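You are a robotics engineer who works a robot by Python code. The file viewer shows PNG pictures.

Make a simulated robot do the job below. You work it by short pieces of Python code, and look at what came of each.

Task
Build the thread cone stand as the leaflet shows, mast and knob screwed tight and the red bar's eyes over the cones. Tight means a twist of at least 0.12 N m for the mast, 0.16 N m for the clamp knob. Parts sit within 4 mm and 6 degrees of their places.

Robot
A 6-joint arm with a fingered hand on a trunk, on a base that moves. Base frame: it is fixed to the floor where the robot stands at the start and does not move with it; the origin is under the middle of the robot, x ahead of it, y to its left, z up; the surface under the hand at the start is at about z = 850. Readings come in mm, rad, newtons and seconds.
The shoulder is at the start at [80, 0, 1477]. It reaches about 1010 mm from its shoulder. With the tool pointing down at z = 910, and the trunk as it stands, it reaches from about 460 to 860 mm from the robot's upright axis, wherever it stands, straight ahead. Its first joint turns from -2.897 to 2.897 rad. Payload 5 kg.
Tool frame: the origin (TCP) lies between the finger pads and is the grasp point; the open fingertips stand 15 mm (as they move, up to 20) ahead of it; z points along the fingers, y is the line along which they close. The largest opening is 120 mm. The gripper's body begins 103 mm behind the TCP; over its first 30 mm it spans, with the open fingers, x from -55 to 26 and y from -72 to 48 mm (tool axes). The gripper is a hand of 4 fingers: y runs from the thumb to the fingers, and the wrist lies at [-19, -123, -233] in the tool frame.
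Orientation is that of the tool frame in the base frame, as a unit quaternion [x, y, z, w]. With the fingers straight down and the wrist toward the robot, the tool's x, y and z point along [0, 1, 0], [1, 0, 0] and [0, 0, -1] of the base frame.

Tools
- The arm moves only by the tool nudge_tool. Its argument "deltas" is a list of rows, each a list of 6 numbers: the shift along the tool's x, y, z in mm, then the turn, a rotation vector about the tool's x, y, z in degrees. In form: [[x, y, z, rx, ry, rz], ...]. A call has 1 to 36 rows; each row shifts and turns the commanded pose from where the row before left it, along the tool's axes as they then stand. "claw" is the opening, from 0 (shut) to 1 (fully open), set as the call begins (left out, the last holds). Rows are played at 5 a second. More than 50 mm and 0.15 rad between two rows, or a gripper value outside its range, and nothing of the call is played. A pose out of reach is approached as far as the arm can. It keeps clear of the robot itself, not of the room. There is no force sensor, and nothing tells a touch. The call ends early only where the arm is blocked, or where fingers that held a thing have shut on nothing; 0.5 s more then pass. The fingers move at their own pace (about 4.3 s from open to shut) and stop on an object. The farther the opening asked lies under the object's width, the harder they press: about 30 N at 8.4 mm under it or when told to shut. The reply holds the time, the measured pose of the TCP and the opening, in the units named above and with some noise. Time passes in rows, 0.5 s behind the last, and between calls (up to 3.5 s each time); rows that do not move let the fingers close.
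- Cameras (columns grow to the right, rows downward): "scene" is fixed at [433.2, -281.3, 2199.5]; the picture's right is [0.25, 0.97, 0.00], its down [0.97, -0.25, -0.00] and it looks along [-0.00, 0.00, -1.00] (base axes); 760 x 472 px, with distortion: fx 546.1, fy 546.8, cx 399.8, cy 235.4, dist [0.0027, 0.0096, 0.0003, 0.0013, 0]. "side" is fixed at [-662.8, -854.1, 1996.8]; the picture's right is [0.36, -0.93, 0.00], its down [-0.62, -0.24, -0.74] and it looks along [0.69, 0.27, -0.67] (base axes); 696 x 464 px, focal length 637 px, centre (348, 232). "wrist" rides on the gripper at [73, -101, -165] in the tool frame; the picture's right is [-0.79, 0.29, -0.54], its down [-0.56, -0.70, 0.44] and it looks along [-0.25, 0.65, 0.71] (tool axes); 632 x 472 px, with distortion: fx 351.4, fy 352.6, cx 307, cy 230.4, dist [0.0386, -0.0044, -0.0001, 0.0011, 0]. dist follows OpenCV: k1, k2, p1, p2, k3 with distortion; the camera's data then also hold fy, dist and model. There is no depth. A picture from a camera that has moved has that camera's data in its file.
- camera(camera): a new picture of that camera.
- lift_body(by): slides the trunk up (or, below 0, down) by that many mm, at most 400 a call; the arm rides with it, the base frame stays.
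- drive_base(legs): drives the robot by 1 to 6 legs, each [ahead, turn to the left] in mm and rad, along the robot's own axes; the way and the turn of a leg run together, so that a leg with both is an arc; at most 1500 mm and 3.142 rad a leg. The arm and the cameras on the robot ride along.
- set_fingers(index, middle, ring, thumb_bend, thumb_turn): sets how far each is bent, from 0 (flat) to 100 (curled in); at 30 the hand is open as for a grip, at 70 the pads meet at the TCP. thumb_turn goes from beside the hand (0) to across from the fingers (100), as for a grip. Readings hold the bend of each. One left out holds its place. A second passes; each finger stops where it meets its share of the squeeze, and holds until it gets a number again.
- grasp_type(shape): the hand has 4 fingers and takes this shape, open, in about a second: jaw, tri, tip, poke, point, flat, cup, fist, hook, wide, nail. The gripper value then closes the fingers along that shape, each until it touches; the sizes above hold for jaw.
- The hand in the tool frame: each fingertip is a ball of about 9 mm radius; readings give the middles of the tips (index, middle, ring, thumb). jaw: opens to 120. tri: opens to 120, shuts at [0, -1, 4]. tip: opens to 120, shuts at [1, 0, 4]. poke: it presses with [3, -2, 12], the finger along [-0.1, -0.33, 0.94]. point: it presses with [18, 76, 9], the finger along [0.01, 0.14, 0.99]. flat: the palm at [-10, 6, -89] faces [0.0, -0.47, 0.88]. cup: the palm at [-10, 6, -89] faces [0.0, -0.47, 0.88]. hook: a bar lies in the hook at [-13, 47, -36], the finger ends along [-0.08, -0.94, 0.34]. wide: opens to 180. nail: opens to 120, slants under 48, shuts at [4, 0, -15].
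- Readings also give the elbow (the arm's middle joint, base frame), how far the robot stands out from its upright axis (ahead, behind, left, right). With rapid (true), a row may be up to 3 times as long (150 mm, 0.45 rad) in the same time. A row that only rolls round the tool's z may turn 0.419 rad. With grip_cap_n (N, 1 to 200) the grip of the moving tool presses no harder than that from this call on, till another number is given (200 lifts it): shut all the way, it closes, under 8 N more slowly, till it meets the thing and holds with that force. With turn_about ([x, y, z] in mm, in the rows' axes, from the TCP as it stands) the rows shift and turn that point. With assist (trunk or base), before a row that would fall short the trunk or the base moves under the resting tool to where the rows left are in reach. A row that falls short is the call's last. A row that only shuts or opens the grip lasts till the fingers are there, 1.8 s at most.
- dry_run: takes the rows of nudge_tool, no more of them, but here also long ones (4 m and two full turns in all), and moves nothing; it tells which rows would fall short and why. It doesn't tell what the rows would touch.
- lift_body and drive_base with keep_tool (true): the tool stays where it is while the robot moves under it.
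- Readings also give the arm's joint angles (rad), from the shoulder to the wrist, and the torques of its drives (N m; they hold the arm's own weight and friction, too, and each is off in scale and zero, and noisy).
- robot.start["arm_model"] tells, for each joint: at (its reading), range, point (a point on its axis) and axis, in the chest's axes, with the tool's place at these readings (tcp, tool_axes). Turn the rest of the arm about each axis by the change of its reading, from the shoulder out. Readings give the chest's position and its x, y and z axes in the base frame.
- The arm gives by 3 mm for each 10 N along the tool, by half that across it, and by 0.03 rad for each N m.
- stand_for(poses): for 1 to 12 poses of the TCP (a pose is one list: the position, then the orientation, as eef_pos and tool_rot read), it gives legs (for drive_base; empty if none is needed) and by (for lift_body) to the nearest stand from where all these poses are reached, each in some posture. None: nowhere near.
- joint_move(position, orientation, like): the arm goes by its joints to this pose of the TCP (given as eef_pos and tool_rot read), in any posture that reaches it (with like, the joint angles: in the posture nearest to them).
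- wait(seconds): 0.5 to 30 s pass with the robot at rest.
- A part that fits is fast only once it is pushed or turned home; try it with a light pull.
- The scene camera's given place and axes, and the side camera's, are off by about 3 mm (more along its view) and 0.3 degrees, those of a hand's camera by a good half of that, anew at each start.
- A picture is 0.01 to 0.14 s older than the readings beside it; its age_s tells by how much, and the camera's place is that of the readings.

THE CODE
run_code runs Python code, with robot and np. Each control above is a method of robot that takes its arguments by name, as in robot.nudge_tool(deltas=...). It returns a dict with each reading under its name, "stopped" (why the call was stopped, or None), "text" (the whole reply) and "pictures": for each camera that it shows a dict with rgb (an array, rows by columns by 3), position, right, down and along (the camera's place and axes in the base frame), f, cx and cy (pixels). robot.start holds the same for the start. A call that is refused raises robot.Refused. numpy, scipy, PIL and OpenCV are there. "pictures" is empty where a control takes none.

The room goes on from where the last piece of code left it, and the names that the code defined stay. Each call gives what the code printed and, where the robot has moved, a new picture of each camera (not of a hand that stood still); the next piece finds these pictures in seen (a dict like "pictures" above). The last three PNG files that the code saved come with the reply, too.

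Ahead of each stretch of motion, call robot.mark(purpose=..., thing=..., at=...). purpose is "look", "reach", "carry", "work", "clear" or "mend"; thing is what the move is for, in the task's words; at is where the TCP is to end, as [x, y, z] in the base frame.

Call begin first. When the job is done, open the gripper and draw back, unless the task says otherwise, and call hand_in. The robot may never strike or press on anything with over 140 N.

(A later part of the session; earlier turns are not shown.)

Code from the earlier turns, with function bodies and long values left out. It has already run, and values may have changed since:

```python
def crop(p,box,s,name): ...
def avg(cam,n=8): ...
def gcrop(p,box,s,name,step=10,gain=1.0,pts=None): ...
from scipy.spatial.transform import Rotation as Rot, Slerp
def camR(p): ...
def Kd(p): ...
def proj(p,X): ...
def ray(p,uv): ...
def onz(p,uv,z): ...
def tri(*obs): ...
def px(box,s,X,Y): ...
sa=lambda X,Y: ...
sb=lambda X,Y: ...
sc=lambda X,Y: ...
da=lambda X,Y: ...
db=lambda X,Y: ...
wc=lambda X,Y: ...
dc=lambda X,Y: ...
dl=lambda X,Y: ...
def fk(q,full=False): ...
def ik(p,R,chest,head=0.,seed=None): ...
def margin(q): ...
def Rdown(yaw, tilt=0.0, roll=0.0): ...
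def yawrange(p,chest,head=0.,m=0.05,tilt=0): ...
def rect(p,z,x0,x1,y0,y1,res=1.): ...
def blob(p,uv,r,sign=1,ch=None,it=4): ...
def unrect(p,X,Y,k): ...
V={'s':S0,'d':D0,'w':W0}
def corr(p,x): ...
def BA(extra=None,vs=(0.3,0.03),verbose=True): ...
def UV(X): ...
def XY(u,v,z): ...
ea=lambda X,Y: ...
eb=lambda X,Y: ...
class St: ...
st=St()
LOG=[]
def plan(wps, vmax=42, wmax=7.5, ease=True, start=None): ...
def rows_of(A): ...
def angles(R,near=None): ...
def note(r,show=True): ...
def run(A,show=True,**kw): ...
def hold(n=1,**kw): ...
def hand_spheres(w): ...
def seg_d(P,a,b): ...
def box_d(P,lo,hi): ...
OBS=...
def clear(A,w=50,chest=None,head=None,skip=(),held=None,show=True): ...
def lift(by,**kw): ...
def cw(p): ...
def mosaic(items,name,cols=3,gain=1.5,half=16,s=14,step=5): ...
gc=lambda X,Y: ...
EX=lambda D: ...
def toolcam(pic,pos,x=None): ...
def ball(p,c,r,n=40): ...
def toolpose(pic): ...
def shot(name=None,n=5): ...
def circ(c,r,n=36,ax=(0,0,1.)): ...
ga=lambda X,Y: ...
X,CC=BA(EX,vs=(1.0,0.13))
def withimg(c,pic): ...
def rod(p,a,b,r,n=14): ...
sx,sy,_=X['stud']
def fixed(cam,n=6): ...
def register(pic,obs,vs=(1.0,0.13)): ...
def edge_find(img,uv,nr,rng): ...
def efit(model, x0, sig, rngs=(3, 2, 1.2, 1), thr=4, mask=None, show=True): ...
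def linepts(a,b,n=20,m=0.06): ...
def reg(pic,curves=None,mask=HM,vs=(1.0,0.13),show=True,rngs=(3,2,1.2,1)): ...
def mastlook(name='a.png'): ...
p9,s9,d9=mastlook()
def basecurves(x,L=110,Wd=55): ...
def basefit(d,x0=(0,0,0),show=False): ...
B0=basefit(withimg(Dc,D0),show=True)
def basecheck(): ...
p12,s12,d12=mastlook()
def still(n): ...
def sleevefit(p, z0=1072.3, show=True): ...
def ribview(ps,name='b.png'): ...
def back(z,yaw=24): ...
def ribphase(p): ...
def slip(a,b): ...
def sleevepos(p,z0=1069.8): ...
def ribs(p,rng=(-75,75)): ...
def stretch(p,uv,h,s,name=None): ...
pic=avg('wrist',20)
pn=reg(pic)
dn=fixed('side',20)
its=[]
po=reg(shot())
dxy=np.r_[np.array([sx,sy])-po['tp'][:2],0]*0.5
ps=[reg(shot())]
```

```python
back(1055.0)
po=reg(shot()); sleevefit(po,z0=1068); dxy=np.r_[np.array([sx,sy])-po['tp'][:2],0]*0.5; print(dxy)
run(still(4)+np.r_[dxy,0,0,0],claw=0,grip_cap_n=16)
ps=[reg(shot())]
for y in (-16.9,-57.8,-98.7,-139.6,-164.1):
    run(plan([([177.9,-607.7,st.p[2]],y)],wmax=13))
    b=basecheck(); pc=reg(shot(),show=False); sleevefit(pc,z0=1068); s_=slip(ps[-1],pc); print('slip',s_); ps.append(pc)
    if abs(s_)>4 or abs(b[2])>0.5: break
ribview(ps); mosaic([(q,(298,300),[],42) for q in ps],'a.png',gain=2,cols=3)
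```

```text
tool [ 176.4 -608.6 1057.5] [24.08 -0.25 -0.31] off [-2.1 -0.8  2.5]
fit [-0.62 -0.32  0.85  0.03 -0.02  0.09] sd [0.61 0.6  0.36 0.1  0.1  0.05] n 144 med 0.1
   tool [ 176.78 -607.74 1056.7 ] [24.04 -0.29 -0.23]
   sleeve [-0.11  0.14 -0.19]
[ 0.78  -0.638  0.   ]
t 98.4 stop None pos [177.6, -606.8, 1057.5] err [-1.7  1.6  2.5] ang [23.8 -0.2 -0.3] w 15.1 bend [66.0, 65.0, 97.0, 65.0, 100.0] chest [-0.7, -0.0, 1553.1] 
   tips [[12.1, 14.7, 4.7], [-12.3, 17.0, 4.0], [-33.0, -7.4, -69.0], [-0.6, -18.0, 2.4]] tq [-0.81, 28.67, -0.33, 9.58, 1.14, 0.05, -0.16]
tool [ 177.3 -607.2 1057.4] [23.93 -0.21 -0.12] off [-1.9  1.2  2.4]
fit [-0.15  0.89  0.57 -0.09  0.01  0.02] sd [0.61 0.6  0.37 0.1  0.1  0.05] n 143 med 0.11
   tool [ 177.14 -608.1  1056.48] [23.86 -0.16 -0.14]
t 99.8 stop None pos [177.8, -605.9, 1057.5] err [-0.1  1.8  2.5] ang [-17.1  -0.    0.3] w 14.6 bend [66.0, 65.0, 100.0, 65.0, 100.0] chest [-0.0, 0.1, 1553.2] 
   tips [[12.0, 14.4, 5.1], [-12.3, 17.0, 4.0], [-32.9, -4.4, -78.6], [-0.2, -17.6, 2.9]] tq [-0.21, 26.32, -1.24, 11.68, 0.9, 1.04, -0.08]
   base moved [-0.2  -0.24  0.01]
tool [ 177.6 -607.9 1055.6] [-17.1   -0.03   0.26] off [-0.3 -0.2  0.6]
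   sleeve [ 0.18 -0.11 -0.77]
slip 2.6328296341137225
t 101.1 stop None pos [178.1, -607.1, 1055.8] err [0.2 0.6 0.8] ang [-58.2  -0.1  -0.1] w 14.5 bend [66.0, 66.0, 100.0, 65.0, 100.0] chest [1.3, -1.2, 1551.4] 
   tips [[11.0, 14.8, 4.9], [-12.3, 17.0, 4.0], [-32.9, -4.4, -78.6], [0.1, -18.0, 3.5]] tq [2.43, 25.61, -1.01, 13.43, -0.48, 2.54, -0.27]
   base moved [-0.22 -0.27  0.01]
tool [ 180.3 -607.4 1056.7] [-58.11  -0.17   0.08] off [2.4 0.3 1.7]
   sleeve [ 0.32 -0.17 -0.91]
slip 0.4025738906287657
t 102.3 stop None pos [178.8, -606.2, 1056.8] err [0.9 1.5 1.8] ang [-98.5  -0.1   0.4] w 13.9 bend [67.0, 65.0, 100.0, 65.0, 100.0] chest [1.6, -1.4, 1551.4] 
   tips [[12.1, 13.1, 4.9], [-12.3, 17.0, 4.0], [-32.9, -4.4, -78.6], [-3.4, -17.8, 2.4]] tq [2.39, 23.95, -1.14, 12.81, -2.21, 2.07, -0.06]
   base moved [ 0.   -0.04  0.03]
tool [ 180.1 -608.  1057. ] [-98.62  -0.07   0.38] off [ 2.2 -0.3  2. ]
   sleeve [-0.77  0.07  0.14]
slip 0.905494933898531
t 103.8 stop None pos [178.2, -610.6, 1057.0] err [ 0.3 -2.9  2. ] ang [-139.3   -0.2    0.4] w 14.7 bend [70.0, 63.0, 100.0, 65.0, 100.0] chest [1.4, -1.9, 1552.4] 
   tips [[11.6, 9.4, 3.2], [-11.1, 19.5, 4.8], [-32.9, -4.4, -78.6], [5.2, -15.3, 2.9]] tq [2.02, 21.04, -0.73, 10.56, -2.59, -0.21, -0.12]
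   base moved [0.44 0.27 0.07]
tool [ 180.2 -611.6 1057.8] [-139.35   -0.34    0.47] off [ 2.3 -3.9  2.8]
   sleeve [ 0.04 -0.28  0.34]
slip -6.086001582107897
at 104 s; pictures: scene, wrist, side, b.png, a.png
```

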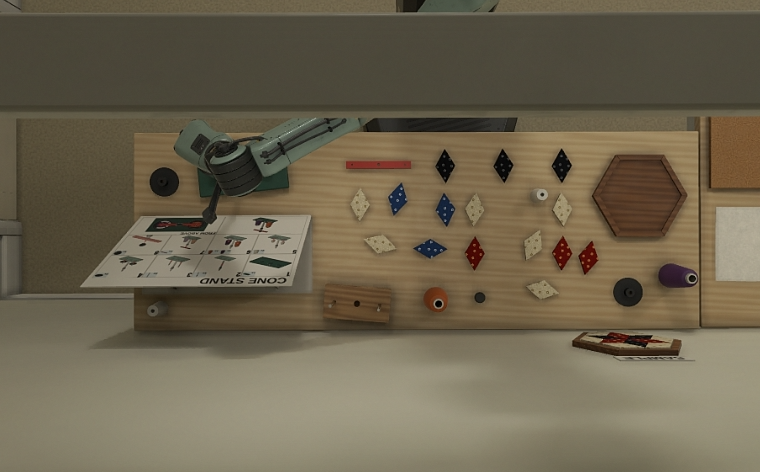

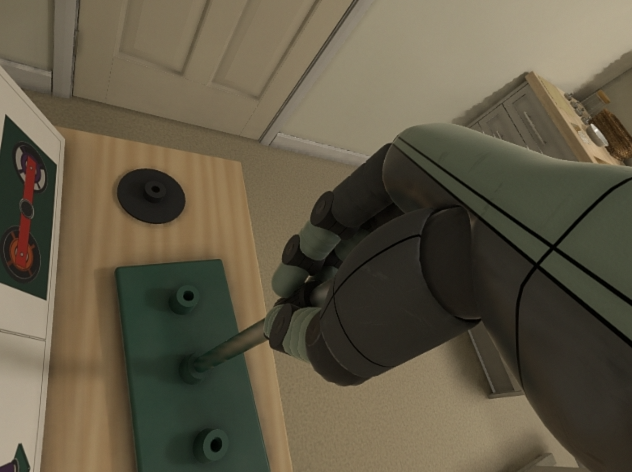

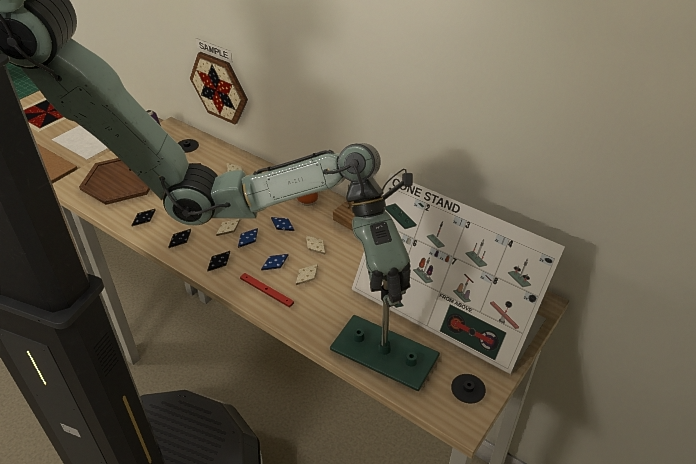

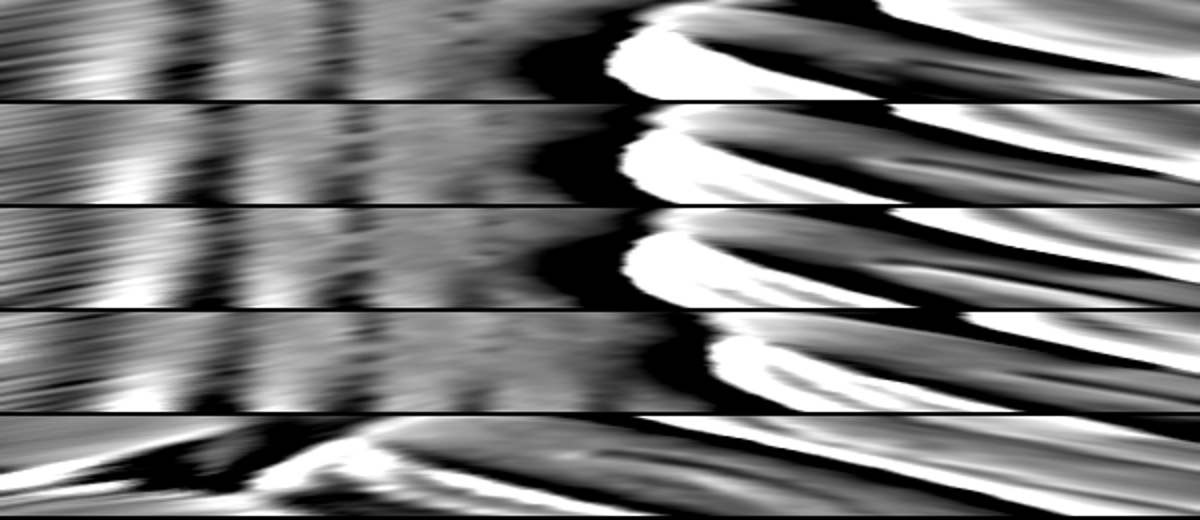

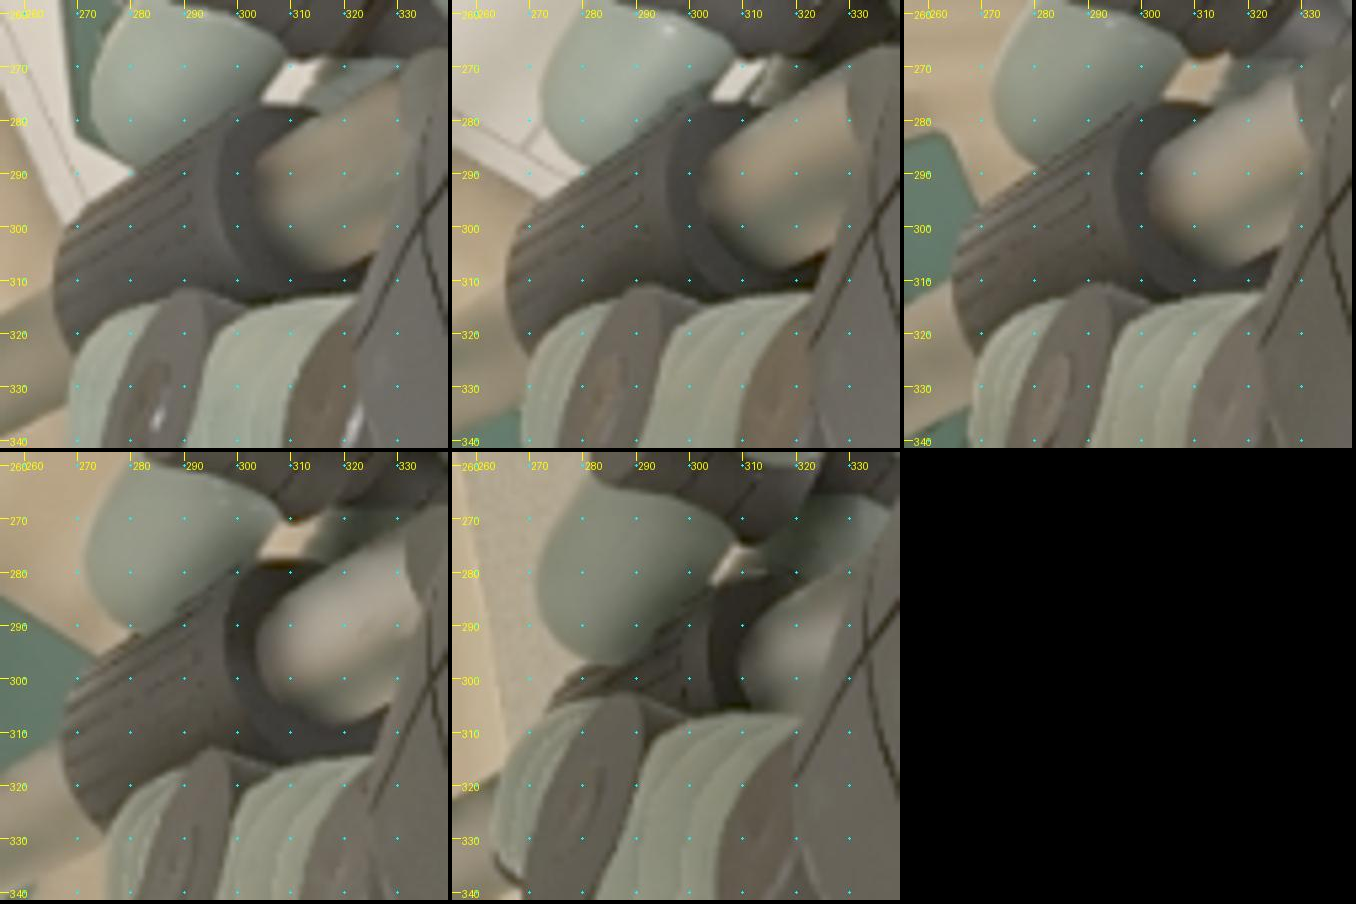

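```python
dn=fixed('side',10); sn=fixed('scene',10)
mosaic([(c,proj(c,[sx,sy,945]),np.vstack([rod(c,[sx,sy,882],[sx,sy,1060],6.5,20)]+[proj(c,v) for v in basecurves(B0).values()]),62) for c in (d12,dn)],'a.png',gain=1.5,s=26,cols=2)
def wrench(r):
    q=np.array(r['joint angles']); p,R,pts,axs=fk(q,True); t=np.array(r['joint torques'])
    Ainv=np.linalg.inv(axs[4:7]); rr=p+R@[0,0,4]-pts[5]; rr/=np.linalg.norm(rr)
    return rr@Ainv/(rr@R[:,2]),t[4:7],R
for i,(p_,a_,r,_) in enumerate(LOG):
    c,t,R=wrench(r)
    print(i,r['clock'],round(a_[0]),'w',r['gripper_width'],'c',c.round(2),'Tz',round(c@t,2),'lag',round(angles(Rot.from_quat(r['tool_rot']).as_matrix(),a_[0])[0]-a_[0],2),'thumb',r['fingertips'][3][0])
```

```text
0 1.5 0 w 119.8 c [-0.21  0.02  1.05] Tz -0.1 lag -0.0 thumb -0.2
1 2.4 0 w 118.4 c [-0.21  0.02  1.05] Tz -0.17 lag -0.0 thumb -0.2
2 5.3 -75 w 47.6 c [-0.11 -0.17  1.11] Tz -0.14 lag -0.18 thumb 0.0
3 6.7 -75 w 47.6 c [-0.1  -0.18  1.13] Tz -0.28 lag -0.05 thumb 0.0
4 8.4 -75 w 17.0 c [-0.1  -0.18  1.13] Tz -0.12 lag -0.05 thumb 0.6
5 9.7 -75 w 14.9 c [-0.1  -0.18  1.12] Tz -0.11 lag -0.05 thumb -0.5
6 13.4 10 w 14.7 c [-0.09  0.19  1.08] Tz -0.05 lag 0.14 thumb -0.5
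7 14.4 18 w 14.7 c [-0.05  0.2   1.1 ] Tz -0.21 lag -0.02 thumb -0.5
8 15.3 18 w 14.7 c [-0.05  0.2   1.1 ] Tz -0.11 lag -0.18 thumb -0.5
9 16.2 18 w 14.7 c [-0.04  0.2   1.1 ] Tz -0.17 lag -0.18 thumb -0.5
10 16.7 18 w 14.7 c [-0.04  0.2   1.1 ] Tz -0.21 lag -0.18 thumb -0.5
11 19.4 -76 w 14.5 c [-0.2  -0.06  1.15] Tz -0.1 lag 0.01 thumb -0.5
12 21.7 -172 w 14.4 c [ 0.09 -0.19  1.14] Tz -0.16 lag 0.19 thumb -0.5
13 25.2 24 w 36.5 c [-0.02  0.2   1.11] Tz -0.2 lag -0.08 thumb 0.1
14 27.1 24 w 15.2 c [-0.02  0.2   1.11] Tz -0.23 lag -0.33 thumb 0.5
15 29.6 -74 w 15.7 c [-0.2  -0.05  1.15] Tz -0.1 lag 0.1 thumb -0.8
16 32.1 -172 w 15.7 c [ 0.09 -0.19  1.14] Tz -0.33 lag 0.03 thumb -1.6
17 36.6 24 w 33.3 c [-0.02  0.2   1.11] Tz -0.16 lag -0.08 thumb -0.4
18 38.3 24 w 15.9 c [-0.02  0.2   1.11] Tz -0.25 lag -0.33 thumb -0.1
19 40.5 -66 w 15.5 c [-0.21 -0.02  1.15] Tz -0.08 lag -0.1 thumb -0.3
20 42.7 -172 w 15.3 c [ 0.09 -0.18  1.14] Tz -0.24 lag 0.27 thumb -0.5
21 47.4 24 w 34.0 c [-0.02  0.2   1.11] Tz -0.14 lag 0.08 thumb 0.1
22 49.1 24 w 16.1 c [-0.02  0.2   1.11] Tz -0.09 lag -0.01 thumb 0.2
23 51.1 -50 w 16.4 c [-0.2   0.04  1.13] Tz -0.02 lag -0.12 thumb 0.7
24 52.7 -107 w 16.3 c [-0.13 -0.16  1.13] Tz -0.15 lag -0.19 thumb 0.7
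25 54.1 -165 w 16.5 c [ 0.07 -0.19  1.13] Tz -0.25 lag -0.13 thumb -0.4
26 58.5 24 w 32.8 c [-0.02  0.2   1.11] Tz -0.25 lag 0.08 thumb 0.8
27 60.0 24 w 16.2 c [-0.02  0.2   1.11] Tz -0.15 lag -0.01 thumb -0.1
28 61.7 -33 w 14.0 c [-0.18  0.1   1.11] Tz -0.04 lag -0.24 thumb -0.1
29 63.0 -74 w 14.1 c [-0.2  -0.05  1.15] Tz -0.15 lag -0.17 thumb 1.3
30 64.5 -115 w 14.5 c [-0.1  -0.18  1.12] Tz -0.16 lag -0.08 thumb -0.1
31 65.9 -156 w 13.4 c [ 0.04 -0.2   1.12] Tz -0.23 lag -0.17 thumb -1.3
32 66.6 -175 w 13.4 c [ 0.1  -0.18  1.15] Tz -0.2 lag -0.06 thumb -1.3
33 71.2 24 w 33.8 c [-0.02  0.2   1.11] Tz -0.19 lag 0.24 thumb -0.3
34 72.4 24 w 17.5 c [-0.02  0.2   1.11] Tz -0.19 lag -0.01 thumb -0.2
35 73.7 -17 w 17.4 c [-0.15  0.14  1.1 ] Tz -0.06 lag 0.07 thumb -0.9
36 75.0 -41 w 17.3 c [-0.19  0.08  1.12] Tz -0.14 lag 0.07 thumb 0.7
37 76.5 -82 w 17.5 c [-0.19 -0.08  1.15] Tz -0.27 lag -0.13 thumb 0.8
38 78.0 -123 w 17.1 c [-0.08 -0.19  1.11] Tz -0.23 lag -0.15 thumb 0.8
39 79.4 -164 w 16.9 c [ 0.06 -0.2   1.13] Tz -0.1 lag 0.11 thumb -0.4
40 83.9 24 w 33.6 c [-0.02  0.2   1.11] Tz -0.23 lag -0.01 thumb -0.1
41 86.2 24 w 16.4 c [-0.02  0.2   1.11] Tz -0.23 lag -0.08 thumb -0.5
42 87.5 -17 w 16.3 c [-0.14  0.15  1.1 ] Tz -0.06 lag 0.07 thumb -0.1
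43 88.8 -58 w 16.6 c [-0.21  0.01  1.14] Tz -0.03 lag -0.15 thumb -0.1
44 90.1 -99 w 17.5 c [-0.15 -0.14  1.14] Tz -0.13 lag -0.25 thumb 0.7
45 91.4 -140 w 17.1 c [-0.02 -0.2   1.11] Tz -0.16 lag -0.35 thumb -1.4
46 92.5 -164 w 17.0 c [ 0.07 -0.19  1.13] Tz -0.3 lag -0.37 thumb -1.4
47 97.2 24 w 30.5 c [-0.02  0.2   1.11] Tz -0.21 lag 0.08 thumb -1.1
48 98.4 24 w 15.1 c [-0.02  0.2   1.11] Tz -0.19 lag -0.17 thumb -0.6
49 99.8 -17 w 14.6 c [-0.15  0.14  1.1 ] Tz -0.07 lag -0.19 thumb -0.2
50 101.1 -58 w 14.5 c [-0.21  0.01  1.14] Tz -0.17 lag -0.4 thumb 0.1
51 102.3 -99 w 13.9 c [-0.15 -0.14  1.14] Tz -0.01 lag 0.21 thumb -3.4
52 103.8 -140 w 14.7 c [-0.02 -0.2   1.11] Tz -0.04 lag 0.31 thumb 5.2
at 104 s; pictures: a.png
```

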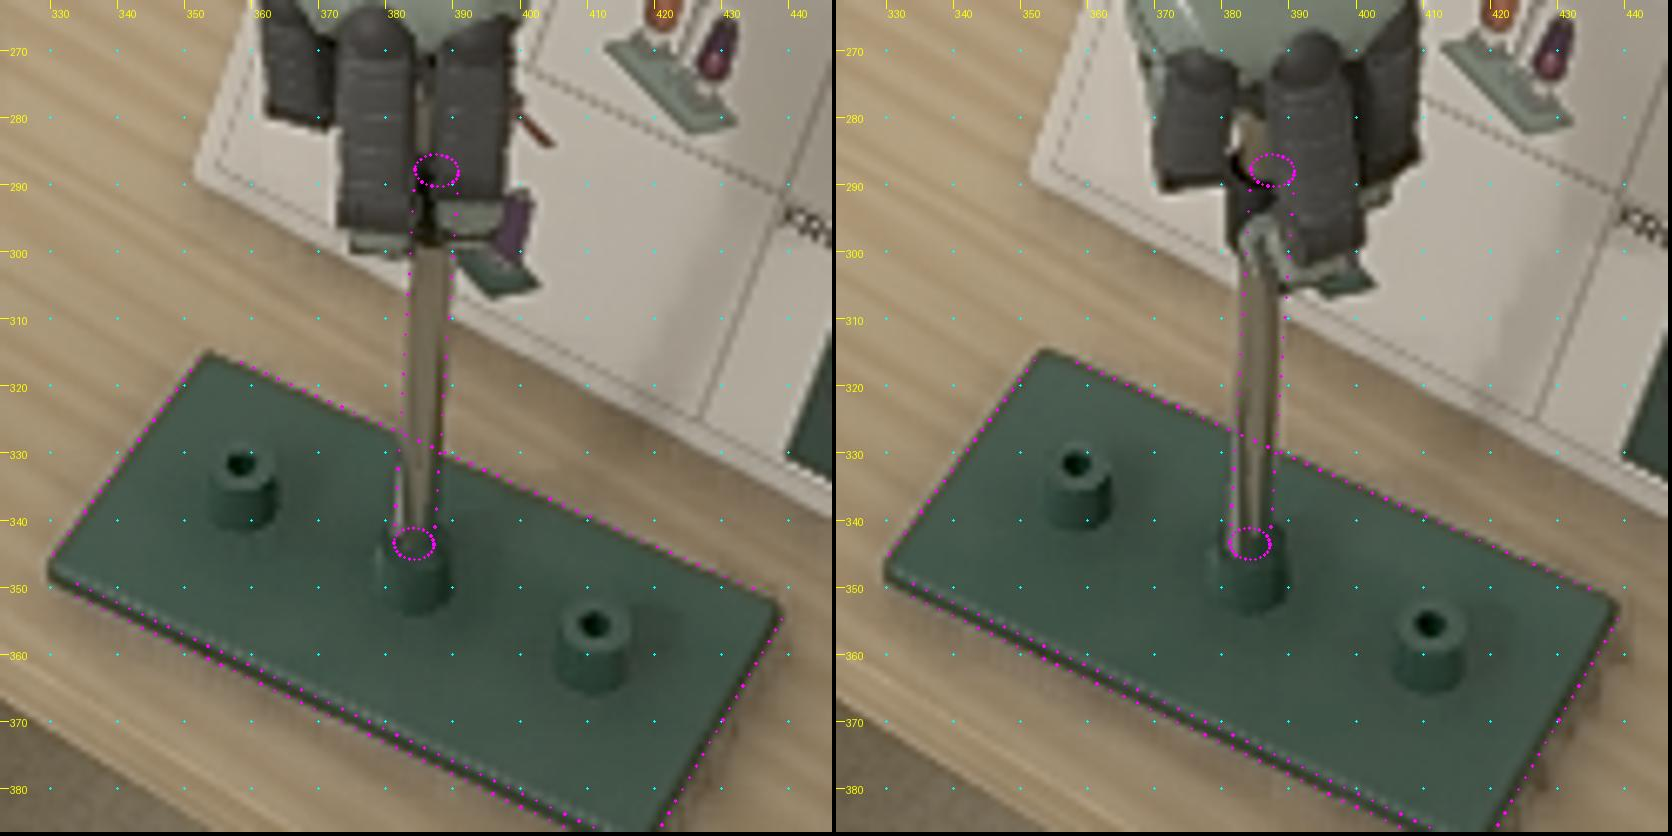

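```python
A=np.vstack([still(2)+[0,0,0.8,0,0,0],plan([([177.3,-607.8,1054.5],-105)],wmax=13,start=np.r_[st.p+[0,0,0.8],st.a])]); run(A,claw=0.27)
b=basecheck(); po=reg(shot()); sleevefit(po,z0=1068); print(ribphase(po),po['tR'].T@(po['slv']-po['tp']))
def Tz(r=None):
    c,t,R=wrench(r or st.last); return float(c@t)
print(Tz())
```

```text
t 106.7 stop None pos [175.9, -605.8, 1056.0] err [-1.4  2.   1.5] ang [-105.1   -0.2    0. ] w 31.0 bend [59.0, 59.0, 95.0, 60.0, 100.0] chest [-0.9, -0.1, 1551.3] 
   tips [[12.0, 25.5, 5.5], [-10.9, 25.1, 5.0], [-33.6, -8.2, -64.5], [0.0, -26.5, 3.6]] tq [-0.83, 20.42, -0.98, 11.54, -0.89, 1.23, -0.14]
   base moved [-0.28 -0.3  -0.  ]
tool [ 177.9 -607.2 1057.5] [-105.02   -0.11    0.15] off [0.6 0.6 3. ]
fit [ 0.65  0.54  2.    0.01  0.12 -0.02] sd [0.61 0.63 0.27 0.09 0.09 0.07] n 144 med 0.1
   tool [ 175.99 -608.01 1056.42] [-105.06   -0.18    0.06]
   sleeve [-0.01 -0.14 -1.13]
-0.487090393055571 [  3.669  -1.561 -13.419]
-0.2269209197490124
at 107 s; pictures: scene, wrist, side
```

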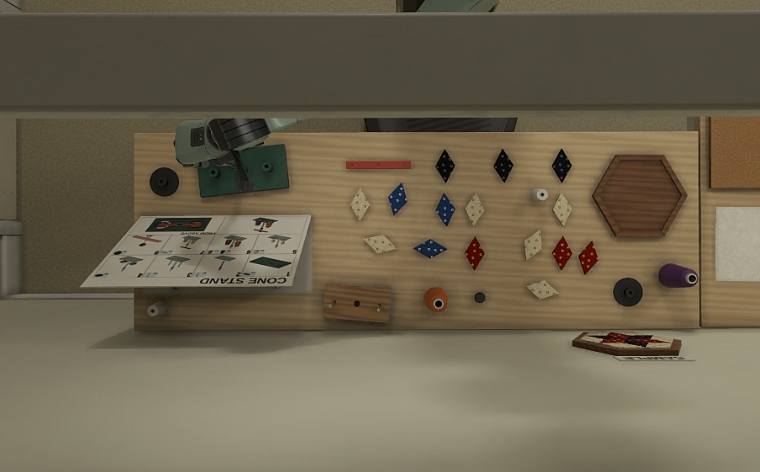

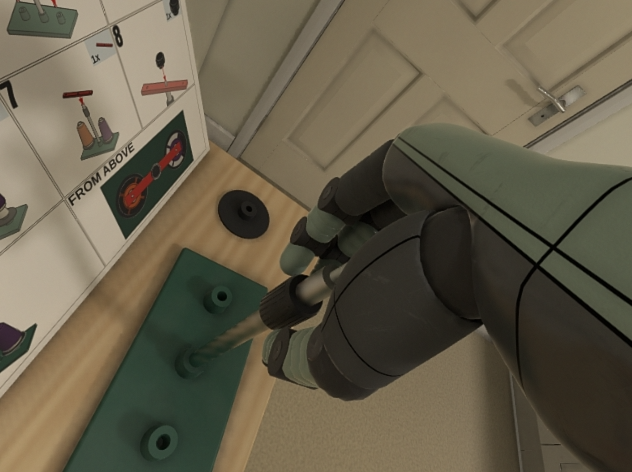

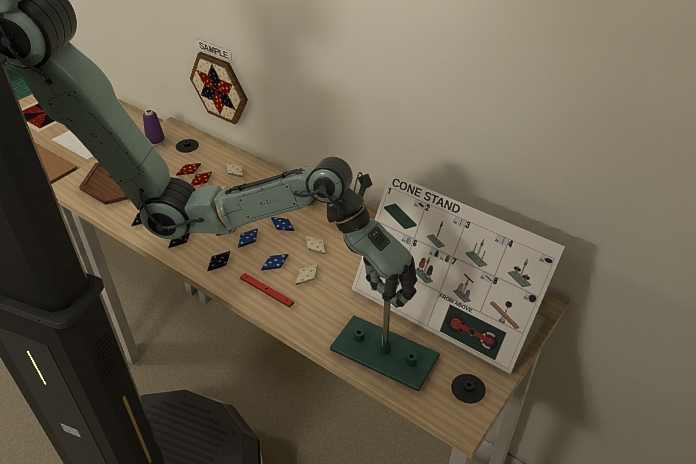

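```python
sleevepos.__defaults__=(1067.0,)
def rep():
    b=basecheck(); q=reg(shot(),show=False); ph=ribphase(q); dv=q['position']-q['slv']
    print('   Tz',round(Tz(),2),'world rib',round((ph+np.degrees(np.arctan2(dv[1],dv[0])))%16.36,1),'mast in tool',(q['tR'].T@(q['slv']-q['tp'])).round(1),'mast',q['slv'].round(1),'lag',round(angles(q['tR'])[0]-st.a[0],2)); return q,b
po.pop('slv'); ph=ribphase(po); dv=po['position']-po['slv']; print((ph+np.degrees(np.arctan2(dv[1],dv[0])))%16.36,po['slv'])
hold(1,claw=0,grip_cap_n=200)
ps=[rep()[0]]
for k in range(2):
    run(plan([(st.p+1.2*st.R[:,0],st.a[0]-9)],wmax=4.5,ease=False))
    q,b=rep(); ps.append(q)
    if abs(b[2])>0.5: break
mosaic([(q,(298,300),[],42) for q in ps],'a.png',gain=2,cols=3)
```

```text
10.196379682043748 [ 178.448 -609.271 1066.841]
t 108.4 stop None pos [176.3, -606.3, 1055.8] err [-1.   1.5  1.3] ang [-105.1   -0.2    0. ] w 12.8 bend [65.0, 69.0, 98.0, 65.0, 100.0] chest [-0.6, -0.3, 1551.3] 
   tips [[10.8, 15.8, 4.4], [-11.7, 12.1, 3.6], [-32.8, -7.9, -70.6], [-0.5, -17.9, 4.2]] tq [0.04, 20.85, -0.86, 11.32, -1.05, 1.36, -0.04]
   base moved [-0.27 -0.29 -0.01]
tool [ 178.3 -607.6 1057.3] [-105.01   -0.15    0.13] off [1.  0.2 2.8]
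   Tz -0.11 world rib 10.3 mast in tool [  2.3   0.3 -10.6] mast [ 178.5 -609.3 1066.9] lag -0.05
t 109.2 stop None pos [175.7, -605.9, 1056.0] err [-2.8  2.2  1.5] ang [-114.    -0.4   -0. ] w 9.2 bend [65.0, 69.0, 100.0, 65.0, 100.0] chest [-1.2, 0.0, 1551.4] 
   tips [[15.3, 15.6, 5.7], [-11.2, 11.6, 4.1], [-33.1, -4.5, -78.7], [-2.1, -18.2, 3.1]] tq [-2.07, 21.93, -0.44, 11.42, -0.5, 1.75, 0.23]
   base moved [-0.29 -0.31 -0.01]
tool [ 175.8 -607.6 1056.4] [-114.07   -0.34    0.02] off [-2.7  0.5  1.9]
   Tz 0.01 world rib 10.5 mast in tool [  3.2  -0.1 -10.4] mast [ 178.6 -609.3 1066.8] lag -0.05
t 110.0 stop None pos [177.2, -607.2, 1056.9] err [-2.4  1.4  2.4] ang [-122.8   -0.4   -0.2] w 9.0 bend [66.0, 68.0, 100.0, 65.0, 100.0] chest [-1.7, -0.2, 1552.7] 
   tips [[13.9, 13.7, 5.2], [-10.9, 12.7, 3.4], [-33.1, -4.5, -78.7], [-4.8, -16.7, 3.4]] tq [-2.35, 23.2, -0.33, 12.19, -0.3, 2.02, 0.38]
   base moved [-0.28 -0.3   0.  ]
tool [ 178.7 -608.1 1057.9] [-122.77   -0.43   -0.12] off [-0.9  0.5  3.4]
   Tz 0.06 world rib 11.6 mast in tool [  2.   -0.3 -10.2] mast [ 178.6 -609.3 1066.9] lag 0.17
at 110 s; pictures: scene, wrist, side, a.png
```

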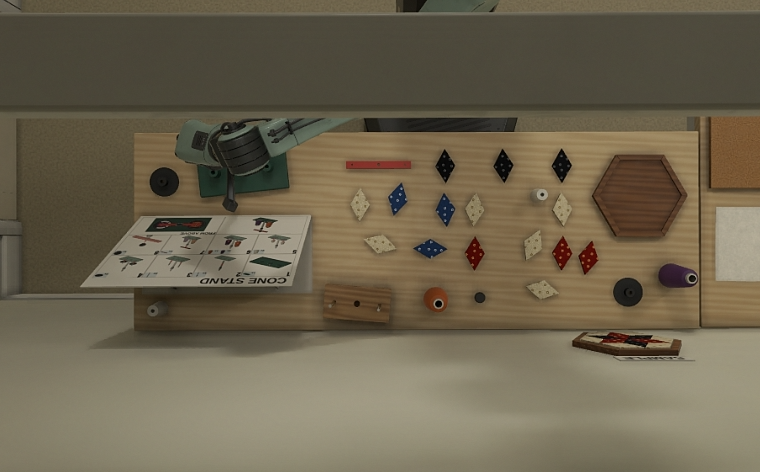

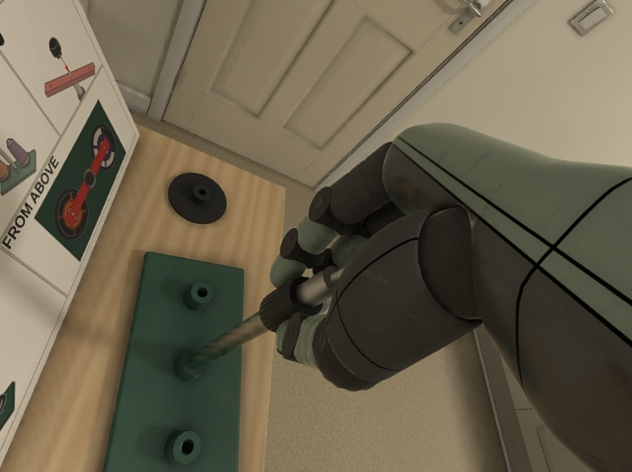

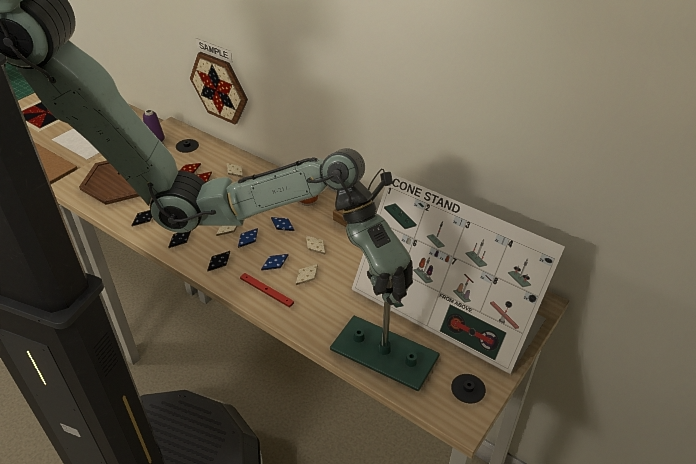

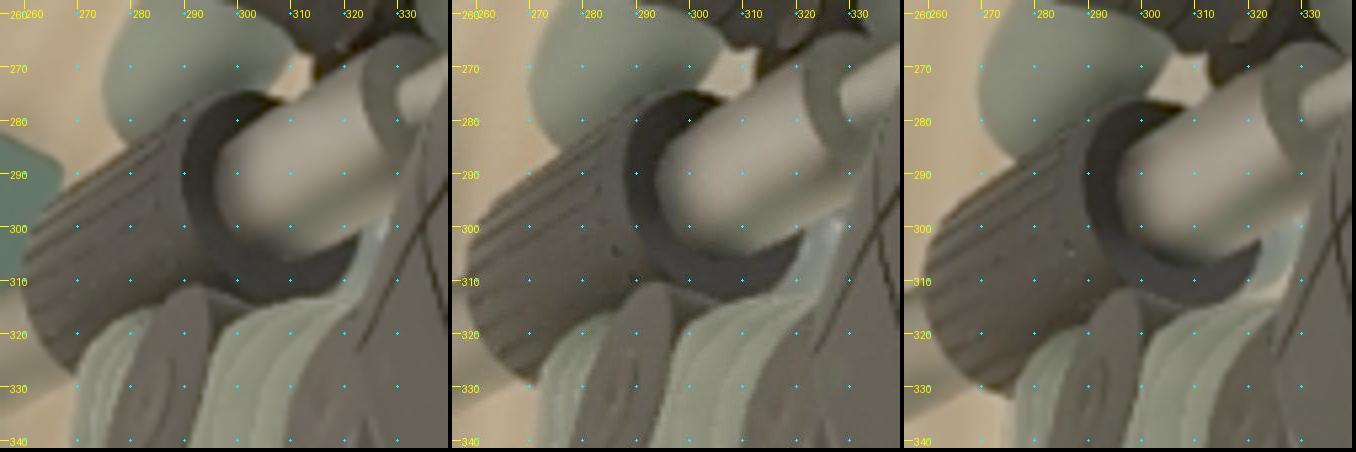

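```python
for k in range(1):
    run(plan([(st.p+1.0*st.R[:,0],st.a[0]-12)],wmax=4,ease=False))
    q,b=rep(); ps.append(q)
T=[Tz()]+[Tz(note(robot.wait(seconds=0.5),False)) for _ in range(2)]; print(np.round(T,2))
mosaic([(q,(298,300),[],42) for q in ps[-2:]],'a.png',gain=2,cols=3)
```

```text
t 111.1 stop None pos [179.0, -606.4, 1055.5] err [-1.4  2.7  1. ] ang [-134.8   -0.4    0. ] w 8.9 bend [67.0, 70.0, 100.0, 65.0, 100.0] chest [-0.4, 1.0, 1551.3] 
   tips [[13.1, 12.6, 5.1], [-13.4, 10.9, 4.0], [-33.1, -4.5, -78.7], [-6.2, -16.0, 1.7]] tq [-1.81, 24.15, -0.45, 11.69, -1.19, 1.58, 0.36]
   base moved [-0.29 -0.32 -0.01]
tool [ 178.9 -607.5 1056.2] [-134.7    -0.53    0.19] off [-1.5  1.6  1.7]
   Tz 0.12 world rib 12.3 mast in tool [  1.3   0.2 -10.7] mast [ 178.5 -609.  1066.9] lag 0.31
[0.12 0.13 0.09]
at 112 s; pictures: scene, wrist, side, a.png
```

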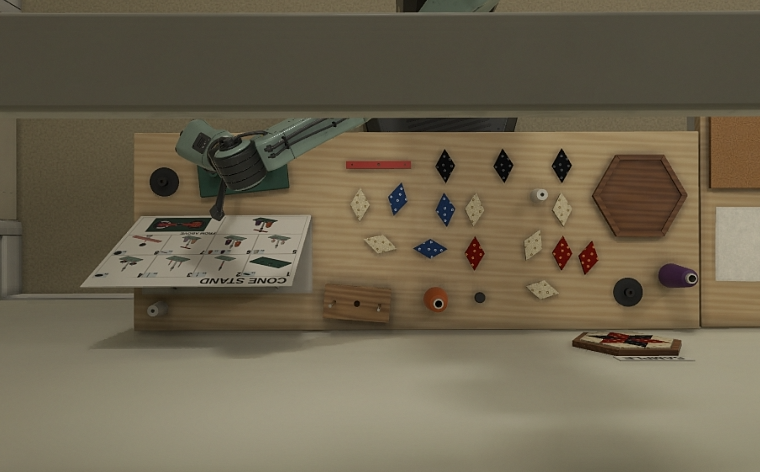

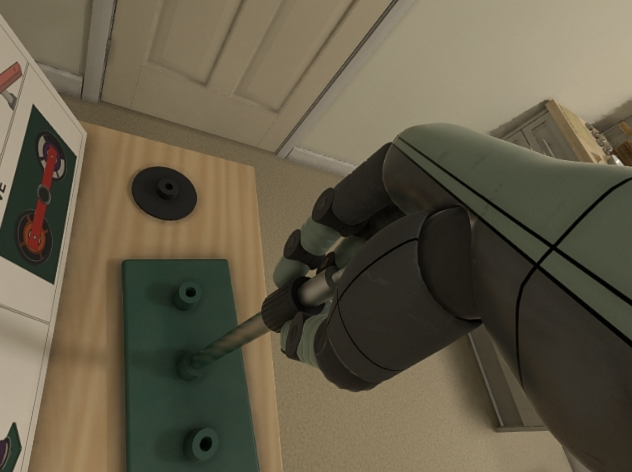

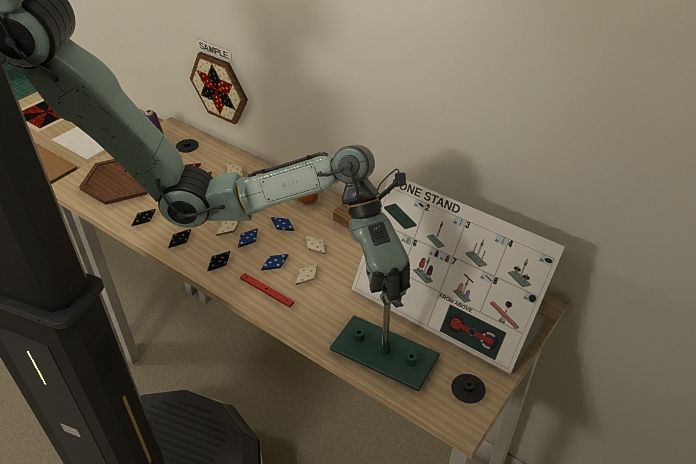

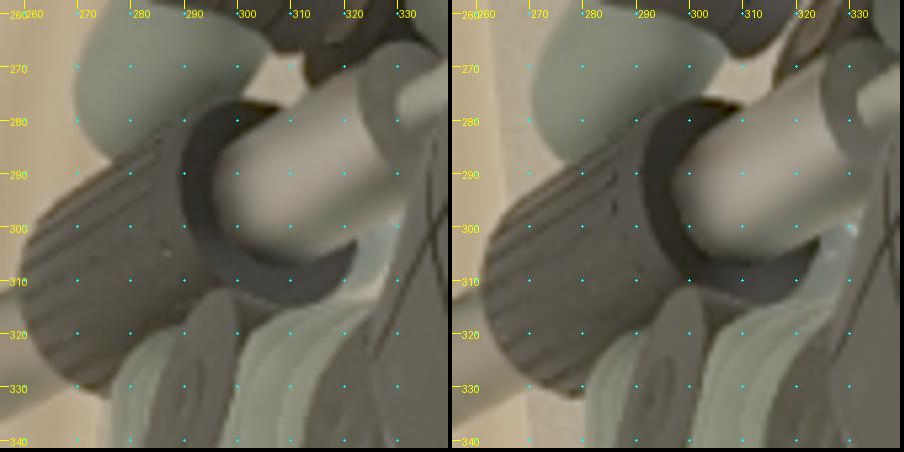

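```python
OBS['mast']=([sx,sy,880],[sx,sy,1104],6.5); OBS['sleeve']=([sx,sy,1038],[sx,sy,1061],12)
robot.mark(purpose='clear',thing='mast',at=[190,-595,1140])
A=np.vstack([still(2)+[[-1,0.5,0.5,3,0,0],[-2,1,1,6,0,0]],plan([([178.5,-607.5,1122],-115),([192,-592,1140],-105)],vmax=30,start=np.r_[st.p,st.a]+[-2,1,1,6,0,0])]); clear(A,w=40)
run(A,claw=0.4)
basecheck()
robot.mark(purpose='reach',thing='first pin',at=[583.5,-366.4,948])
note(robot.grasp_type(shape='tip'))
A=plan([(XY(400,-330,1110),-85),(XY(560,-215,1050),-75),([583.5,-366.4,995],-75)]); o=clear(A,w=70); clear(A[-4:],w=35)
print(robot.dry_run(deltas=rows_of(A))['text'])
```

```text
8 rows {'jm': (0.35, 7, 4), 'mast': (12.61, 3, 0), 'sleeve': (7.26, 1, 0)}
t 114.2 stop None pos [189.6, -591.1, 1142.1] err [-2.4  0.9  2.1] ang [-105.1    0.1    0.2] w 48.4 bend [54.0, 54.0, 95.0, 53.0, 100.0] chest [0.1, -0.6, 1552.5] 
   tips [[12.0, 32.9, 5.0], [-11.4, 33.3, 4.1], [-32.4, -8.3, -66.3], [0.5, -34.4, 2.9]] tq [-0.75, 20.29, -0.36, 10.33, -0.93, 1.42, -0.09]
   base moved [-0.26 -0.31 -0.01]
t 115.1 stop None pos [189.7, -591.0, 1142.5] err [-2.3  1.   2.5] ang [-105.1    0.     0.2] w 114.9 bend [31.0, 91.0, 95.0, 33.0, 97.0] chest [0.2, -0.1, 1552.5] 
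   tips [[0.6, 66.7, 4.2], [-11.0, -5.1, -50.7], [-32.4, -8.3, -66.3], [0.4, -69.2, 2.3]] tq [0.05, 20.43, -0.94, 10.57, -0.67, 1.28, -0.05]
15 rows {'jm': (0.3, 3, 4), 'wall': (14.47, 14, 4), 'pinL': (38.01, 14, 3), 'pinR': (49.61, 14, 2), 'mast': (13.59, 0, 1), 'sleeve': (50.81, 0, 1)}
4 rows {'jm': (0.51, 0, 4), 'wall': (17.63, 3, 7), 'pinL': (26.42, 3, 3), 'pinR': (60.34, 3, 6)}
every row is in reach
fingertips at the last pose, as now bent (base frame): [[601.0, -430.0, 993.0], [570.0, -364.0, 1048.0], [548.0, -367.0, 1063.0], [564.0, -299.0, 995.0]]
at 115 s; pictures: scene, wrist, side
```

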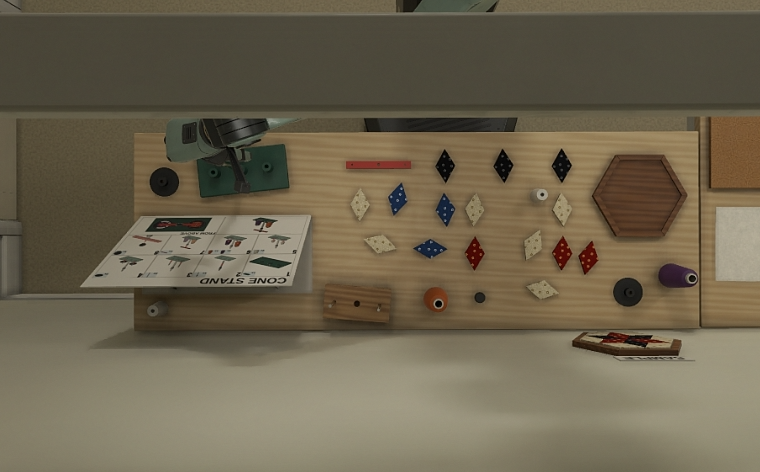

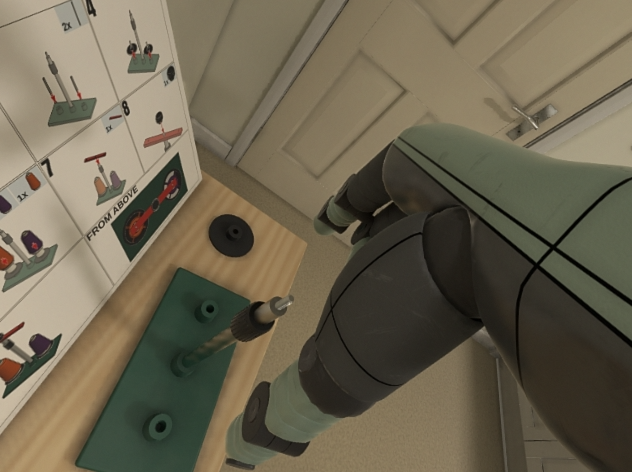

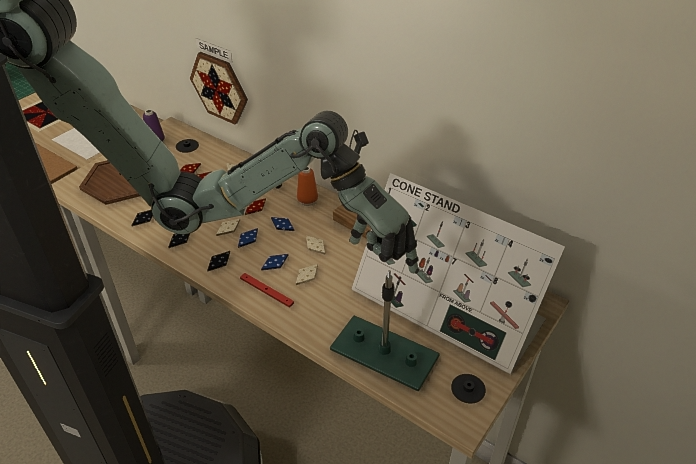

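```python
shot('w20')
A=plan([(XY(358,-440,1138),-95),(XY(440,-300,1105),-82),(XY(570,-215,1045),-75),([583.5,-365.4,990],-75)],vmax=40); o=clear(A[:6],w=110); clear(A[-6:],w=55)
run(A,claw=0.25)
p=cw(shot('w21'))
mosaic([(p,proj(p,X[k])) for k in ('pinL','pinR','blk3')]+[(cw(V['w20']),proj(cw(V['w20']),q)) for q in ([sx,sy,1109],[sx,sy,1093],X['disc1'])],'a.png')
```

```text
tool [ 190.6 -592.5 1141.8] [-104.93    0.14    0.09] off [-1.4 -0.5  1.8]
6 rows {'jm': (0.28, 3, 4), 'mast': (19.34, 1, 1), 'sleeve': (53.6, 1, 1)}
6 rows {'jm': (0.42, 0, 4), 'wall': (16.16, 5, 7), 'pinL': (29.81, 5, 3), 'pinR': (53.28, 5, 6)}
t 118.6 stop None pos [580.2, -363.8, 991.0] err [-3.3  1.6  1. ] ang [-75.3   0.   -0.1] w 30.5 bend [59.0, 93.0, 95.0, 60.0, 100.0] chest [0.2, -0.2, 1552.5] 
   tips [[1.1, 24.1, 4.2], [-11.4, -3.8, -54.5], [-33.7, -8.1, -65.2], [-0.1, -24.7, 2.5]] tq [-0.26, 21.16, -0.82, 11.44, -1.28, 1.07, -0.06]
tool [ 582.3 -365.3  992.7] [-75.29  -0.09  -0.03] off [-1.2  0.1  2.7]
at 119 s; pictures: scene, wrist, side, a.png
```

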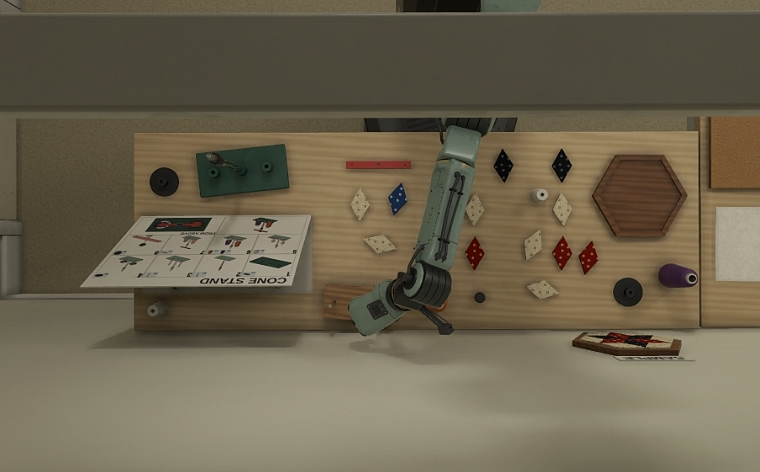

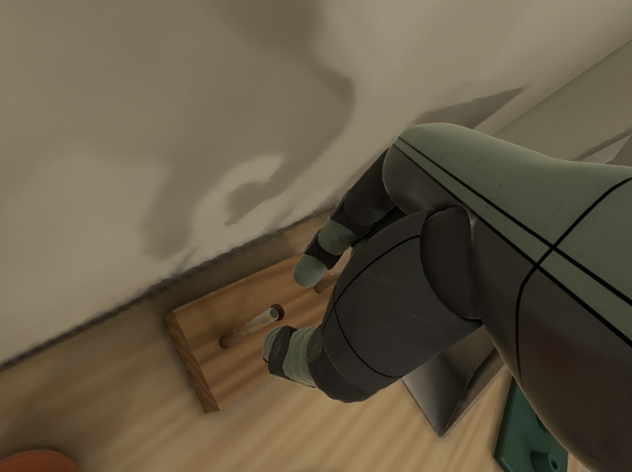

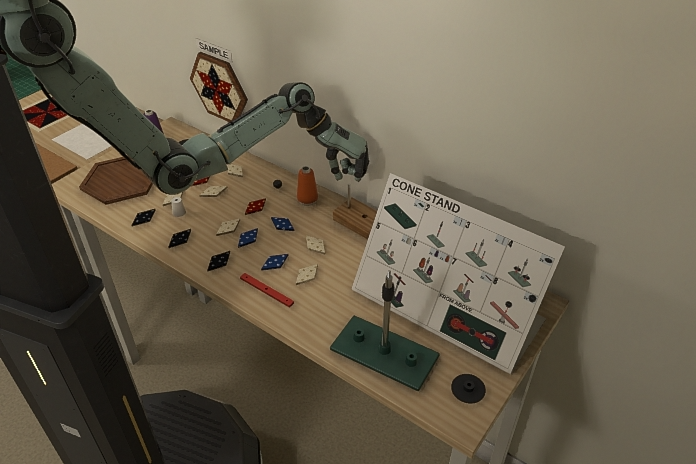

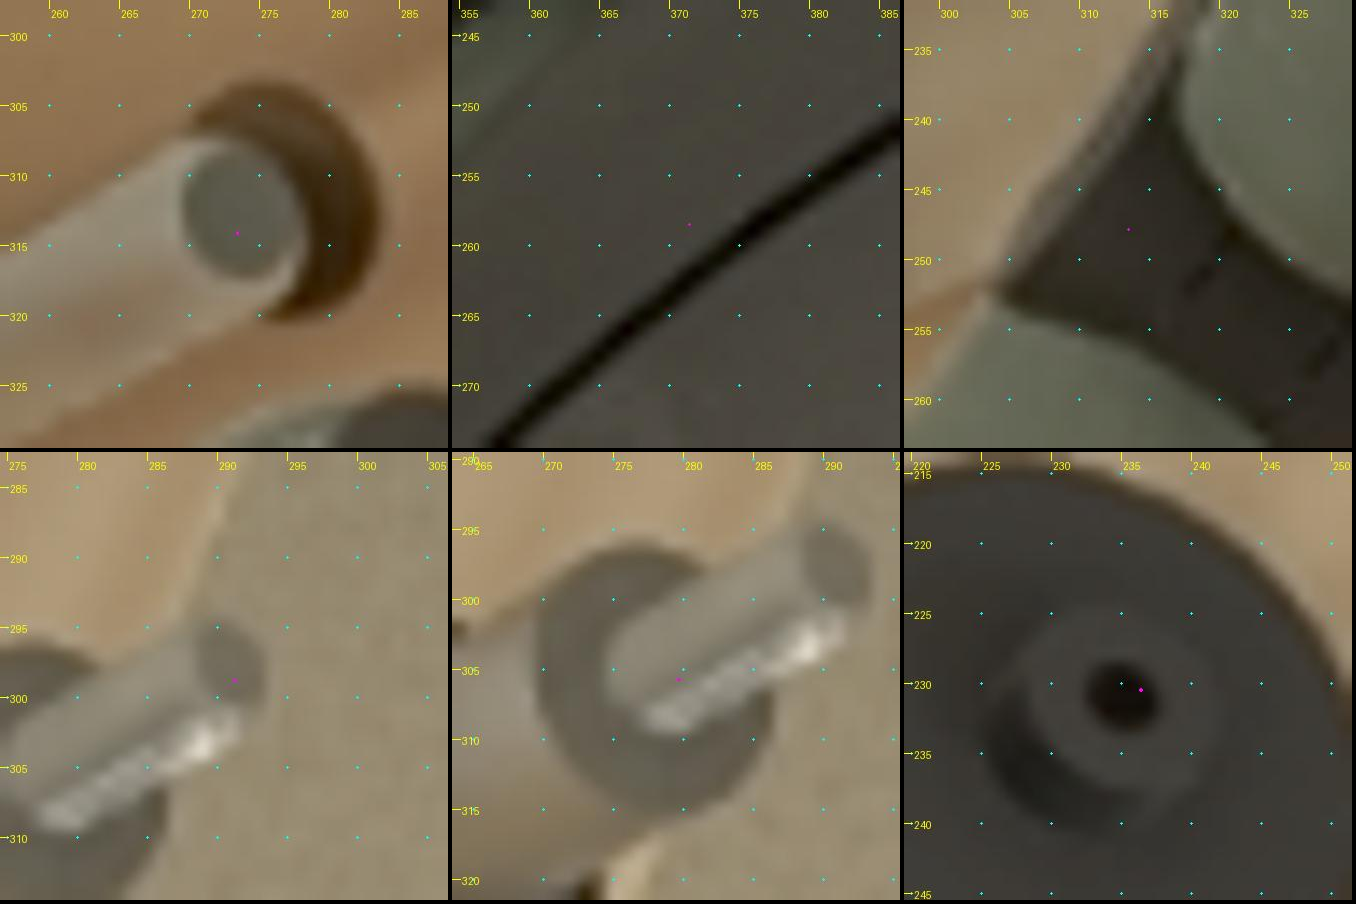

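```python
Pt=onz(p,(273.5,312.8),962.6); print(Pt, st.tR.T@(Pt-st.tp))
tgt=np.r_[Pt[:2],948]-st.R@[0.5,-0.5,0]
run(plan([(st.p+tgt-st.tp,-75)],vmax=20))
p=cw(shot()); 
hold(1,claw=0,grip_cap_n=18)
p2=cw(shot()); d=fixed('side')
ax=lambda n=110:np.array([st.tp+st.tR@[0,0,z] for z in range(-10,n,10)])
mosaic([(p,(280,315),proj(p,ax()),56),(p2,(280,315),proj(p2,ax()),56),(d,proj(d,[583,-366,930]),proj(d,ax()),28)],'a.png',s=18)
```

```text
[ 584.026 -367.075  962.6  ] [ 1.201  2.135 30.104]
t 119.9 stop None pos [583.8, -368.1, 947.2] err [-1.  -0.3  1.9] ang [-75.3   0.   -0.1] w 30.5 bend [59.0, 93.0, 95.0, 60.0, 100.0] chest [0.3, -0.1, 1552.5] 
   tips [[1.1, 24.1, 4.2], [-11.4, -3.8, -54.5], [-33.7, -8.1, -65.2], [-0.1, -24.7, 2.5]] tq [-0.14, 19.82, -0.74, 11.17, -1.3, 1.0, 0.03]
tool [ 584.9 -368.9  947.3] [-75.28  -0.05   0.05] off [ 0.1 -1.1  2. ]
t 122.0 stop None pos [583.9, -368.2, 947.2] err [-0.9 -0.4  1.9] ang [-75.3  -0.1  -0. ] w 3.2 bend [70.0, 97.0, 99.0, 67.0, 100.0] chest [0.3, -0.2, 1552.5] 
   tips [[3.0, 7.6, 5.1], [-11.1, -4.3, -63.1], [-33.2, -8.0, -72.0], [-0.9, -12.8, 3.6]] tq [-0.48, 19.99, -0.99, 11.36, -1.24, 0.87, -0.11]
tool [ 585.  -369.   947.3] [-75.28  -0.11   0.09] off [ 0.1 -1.2  2. ]
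at 122 s; pictures: scene, wrist, side, a.png
```

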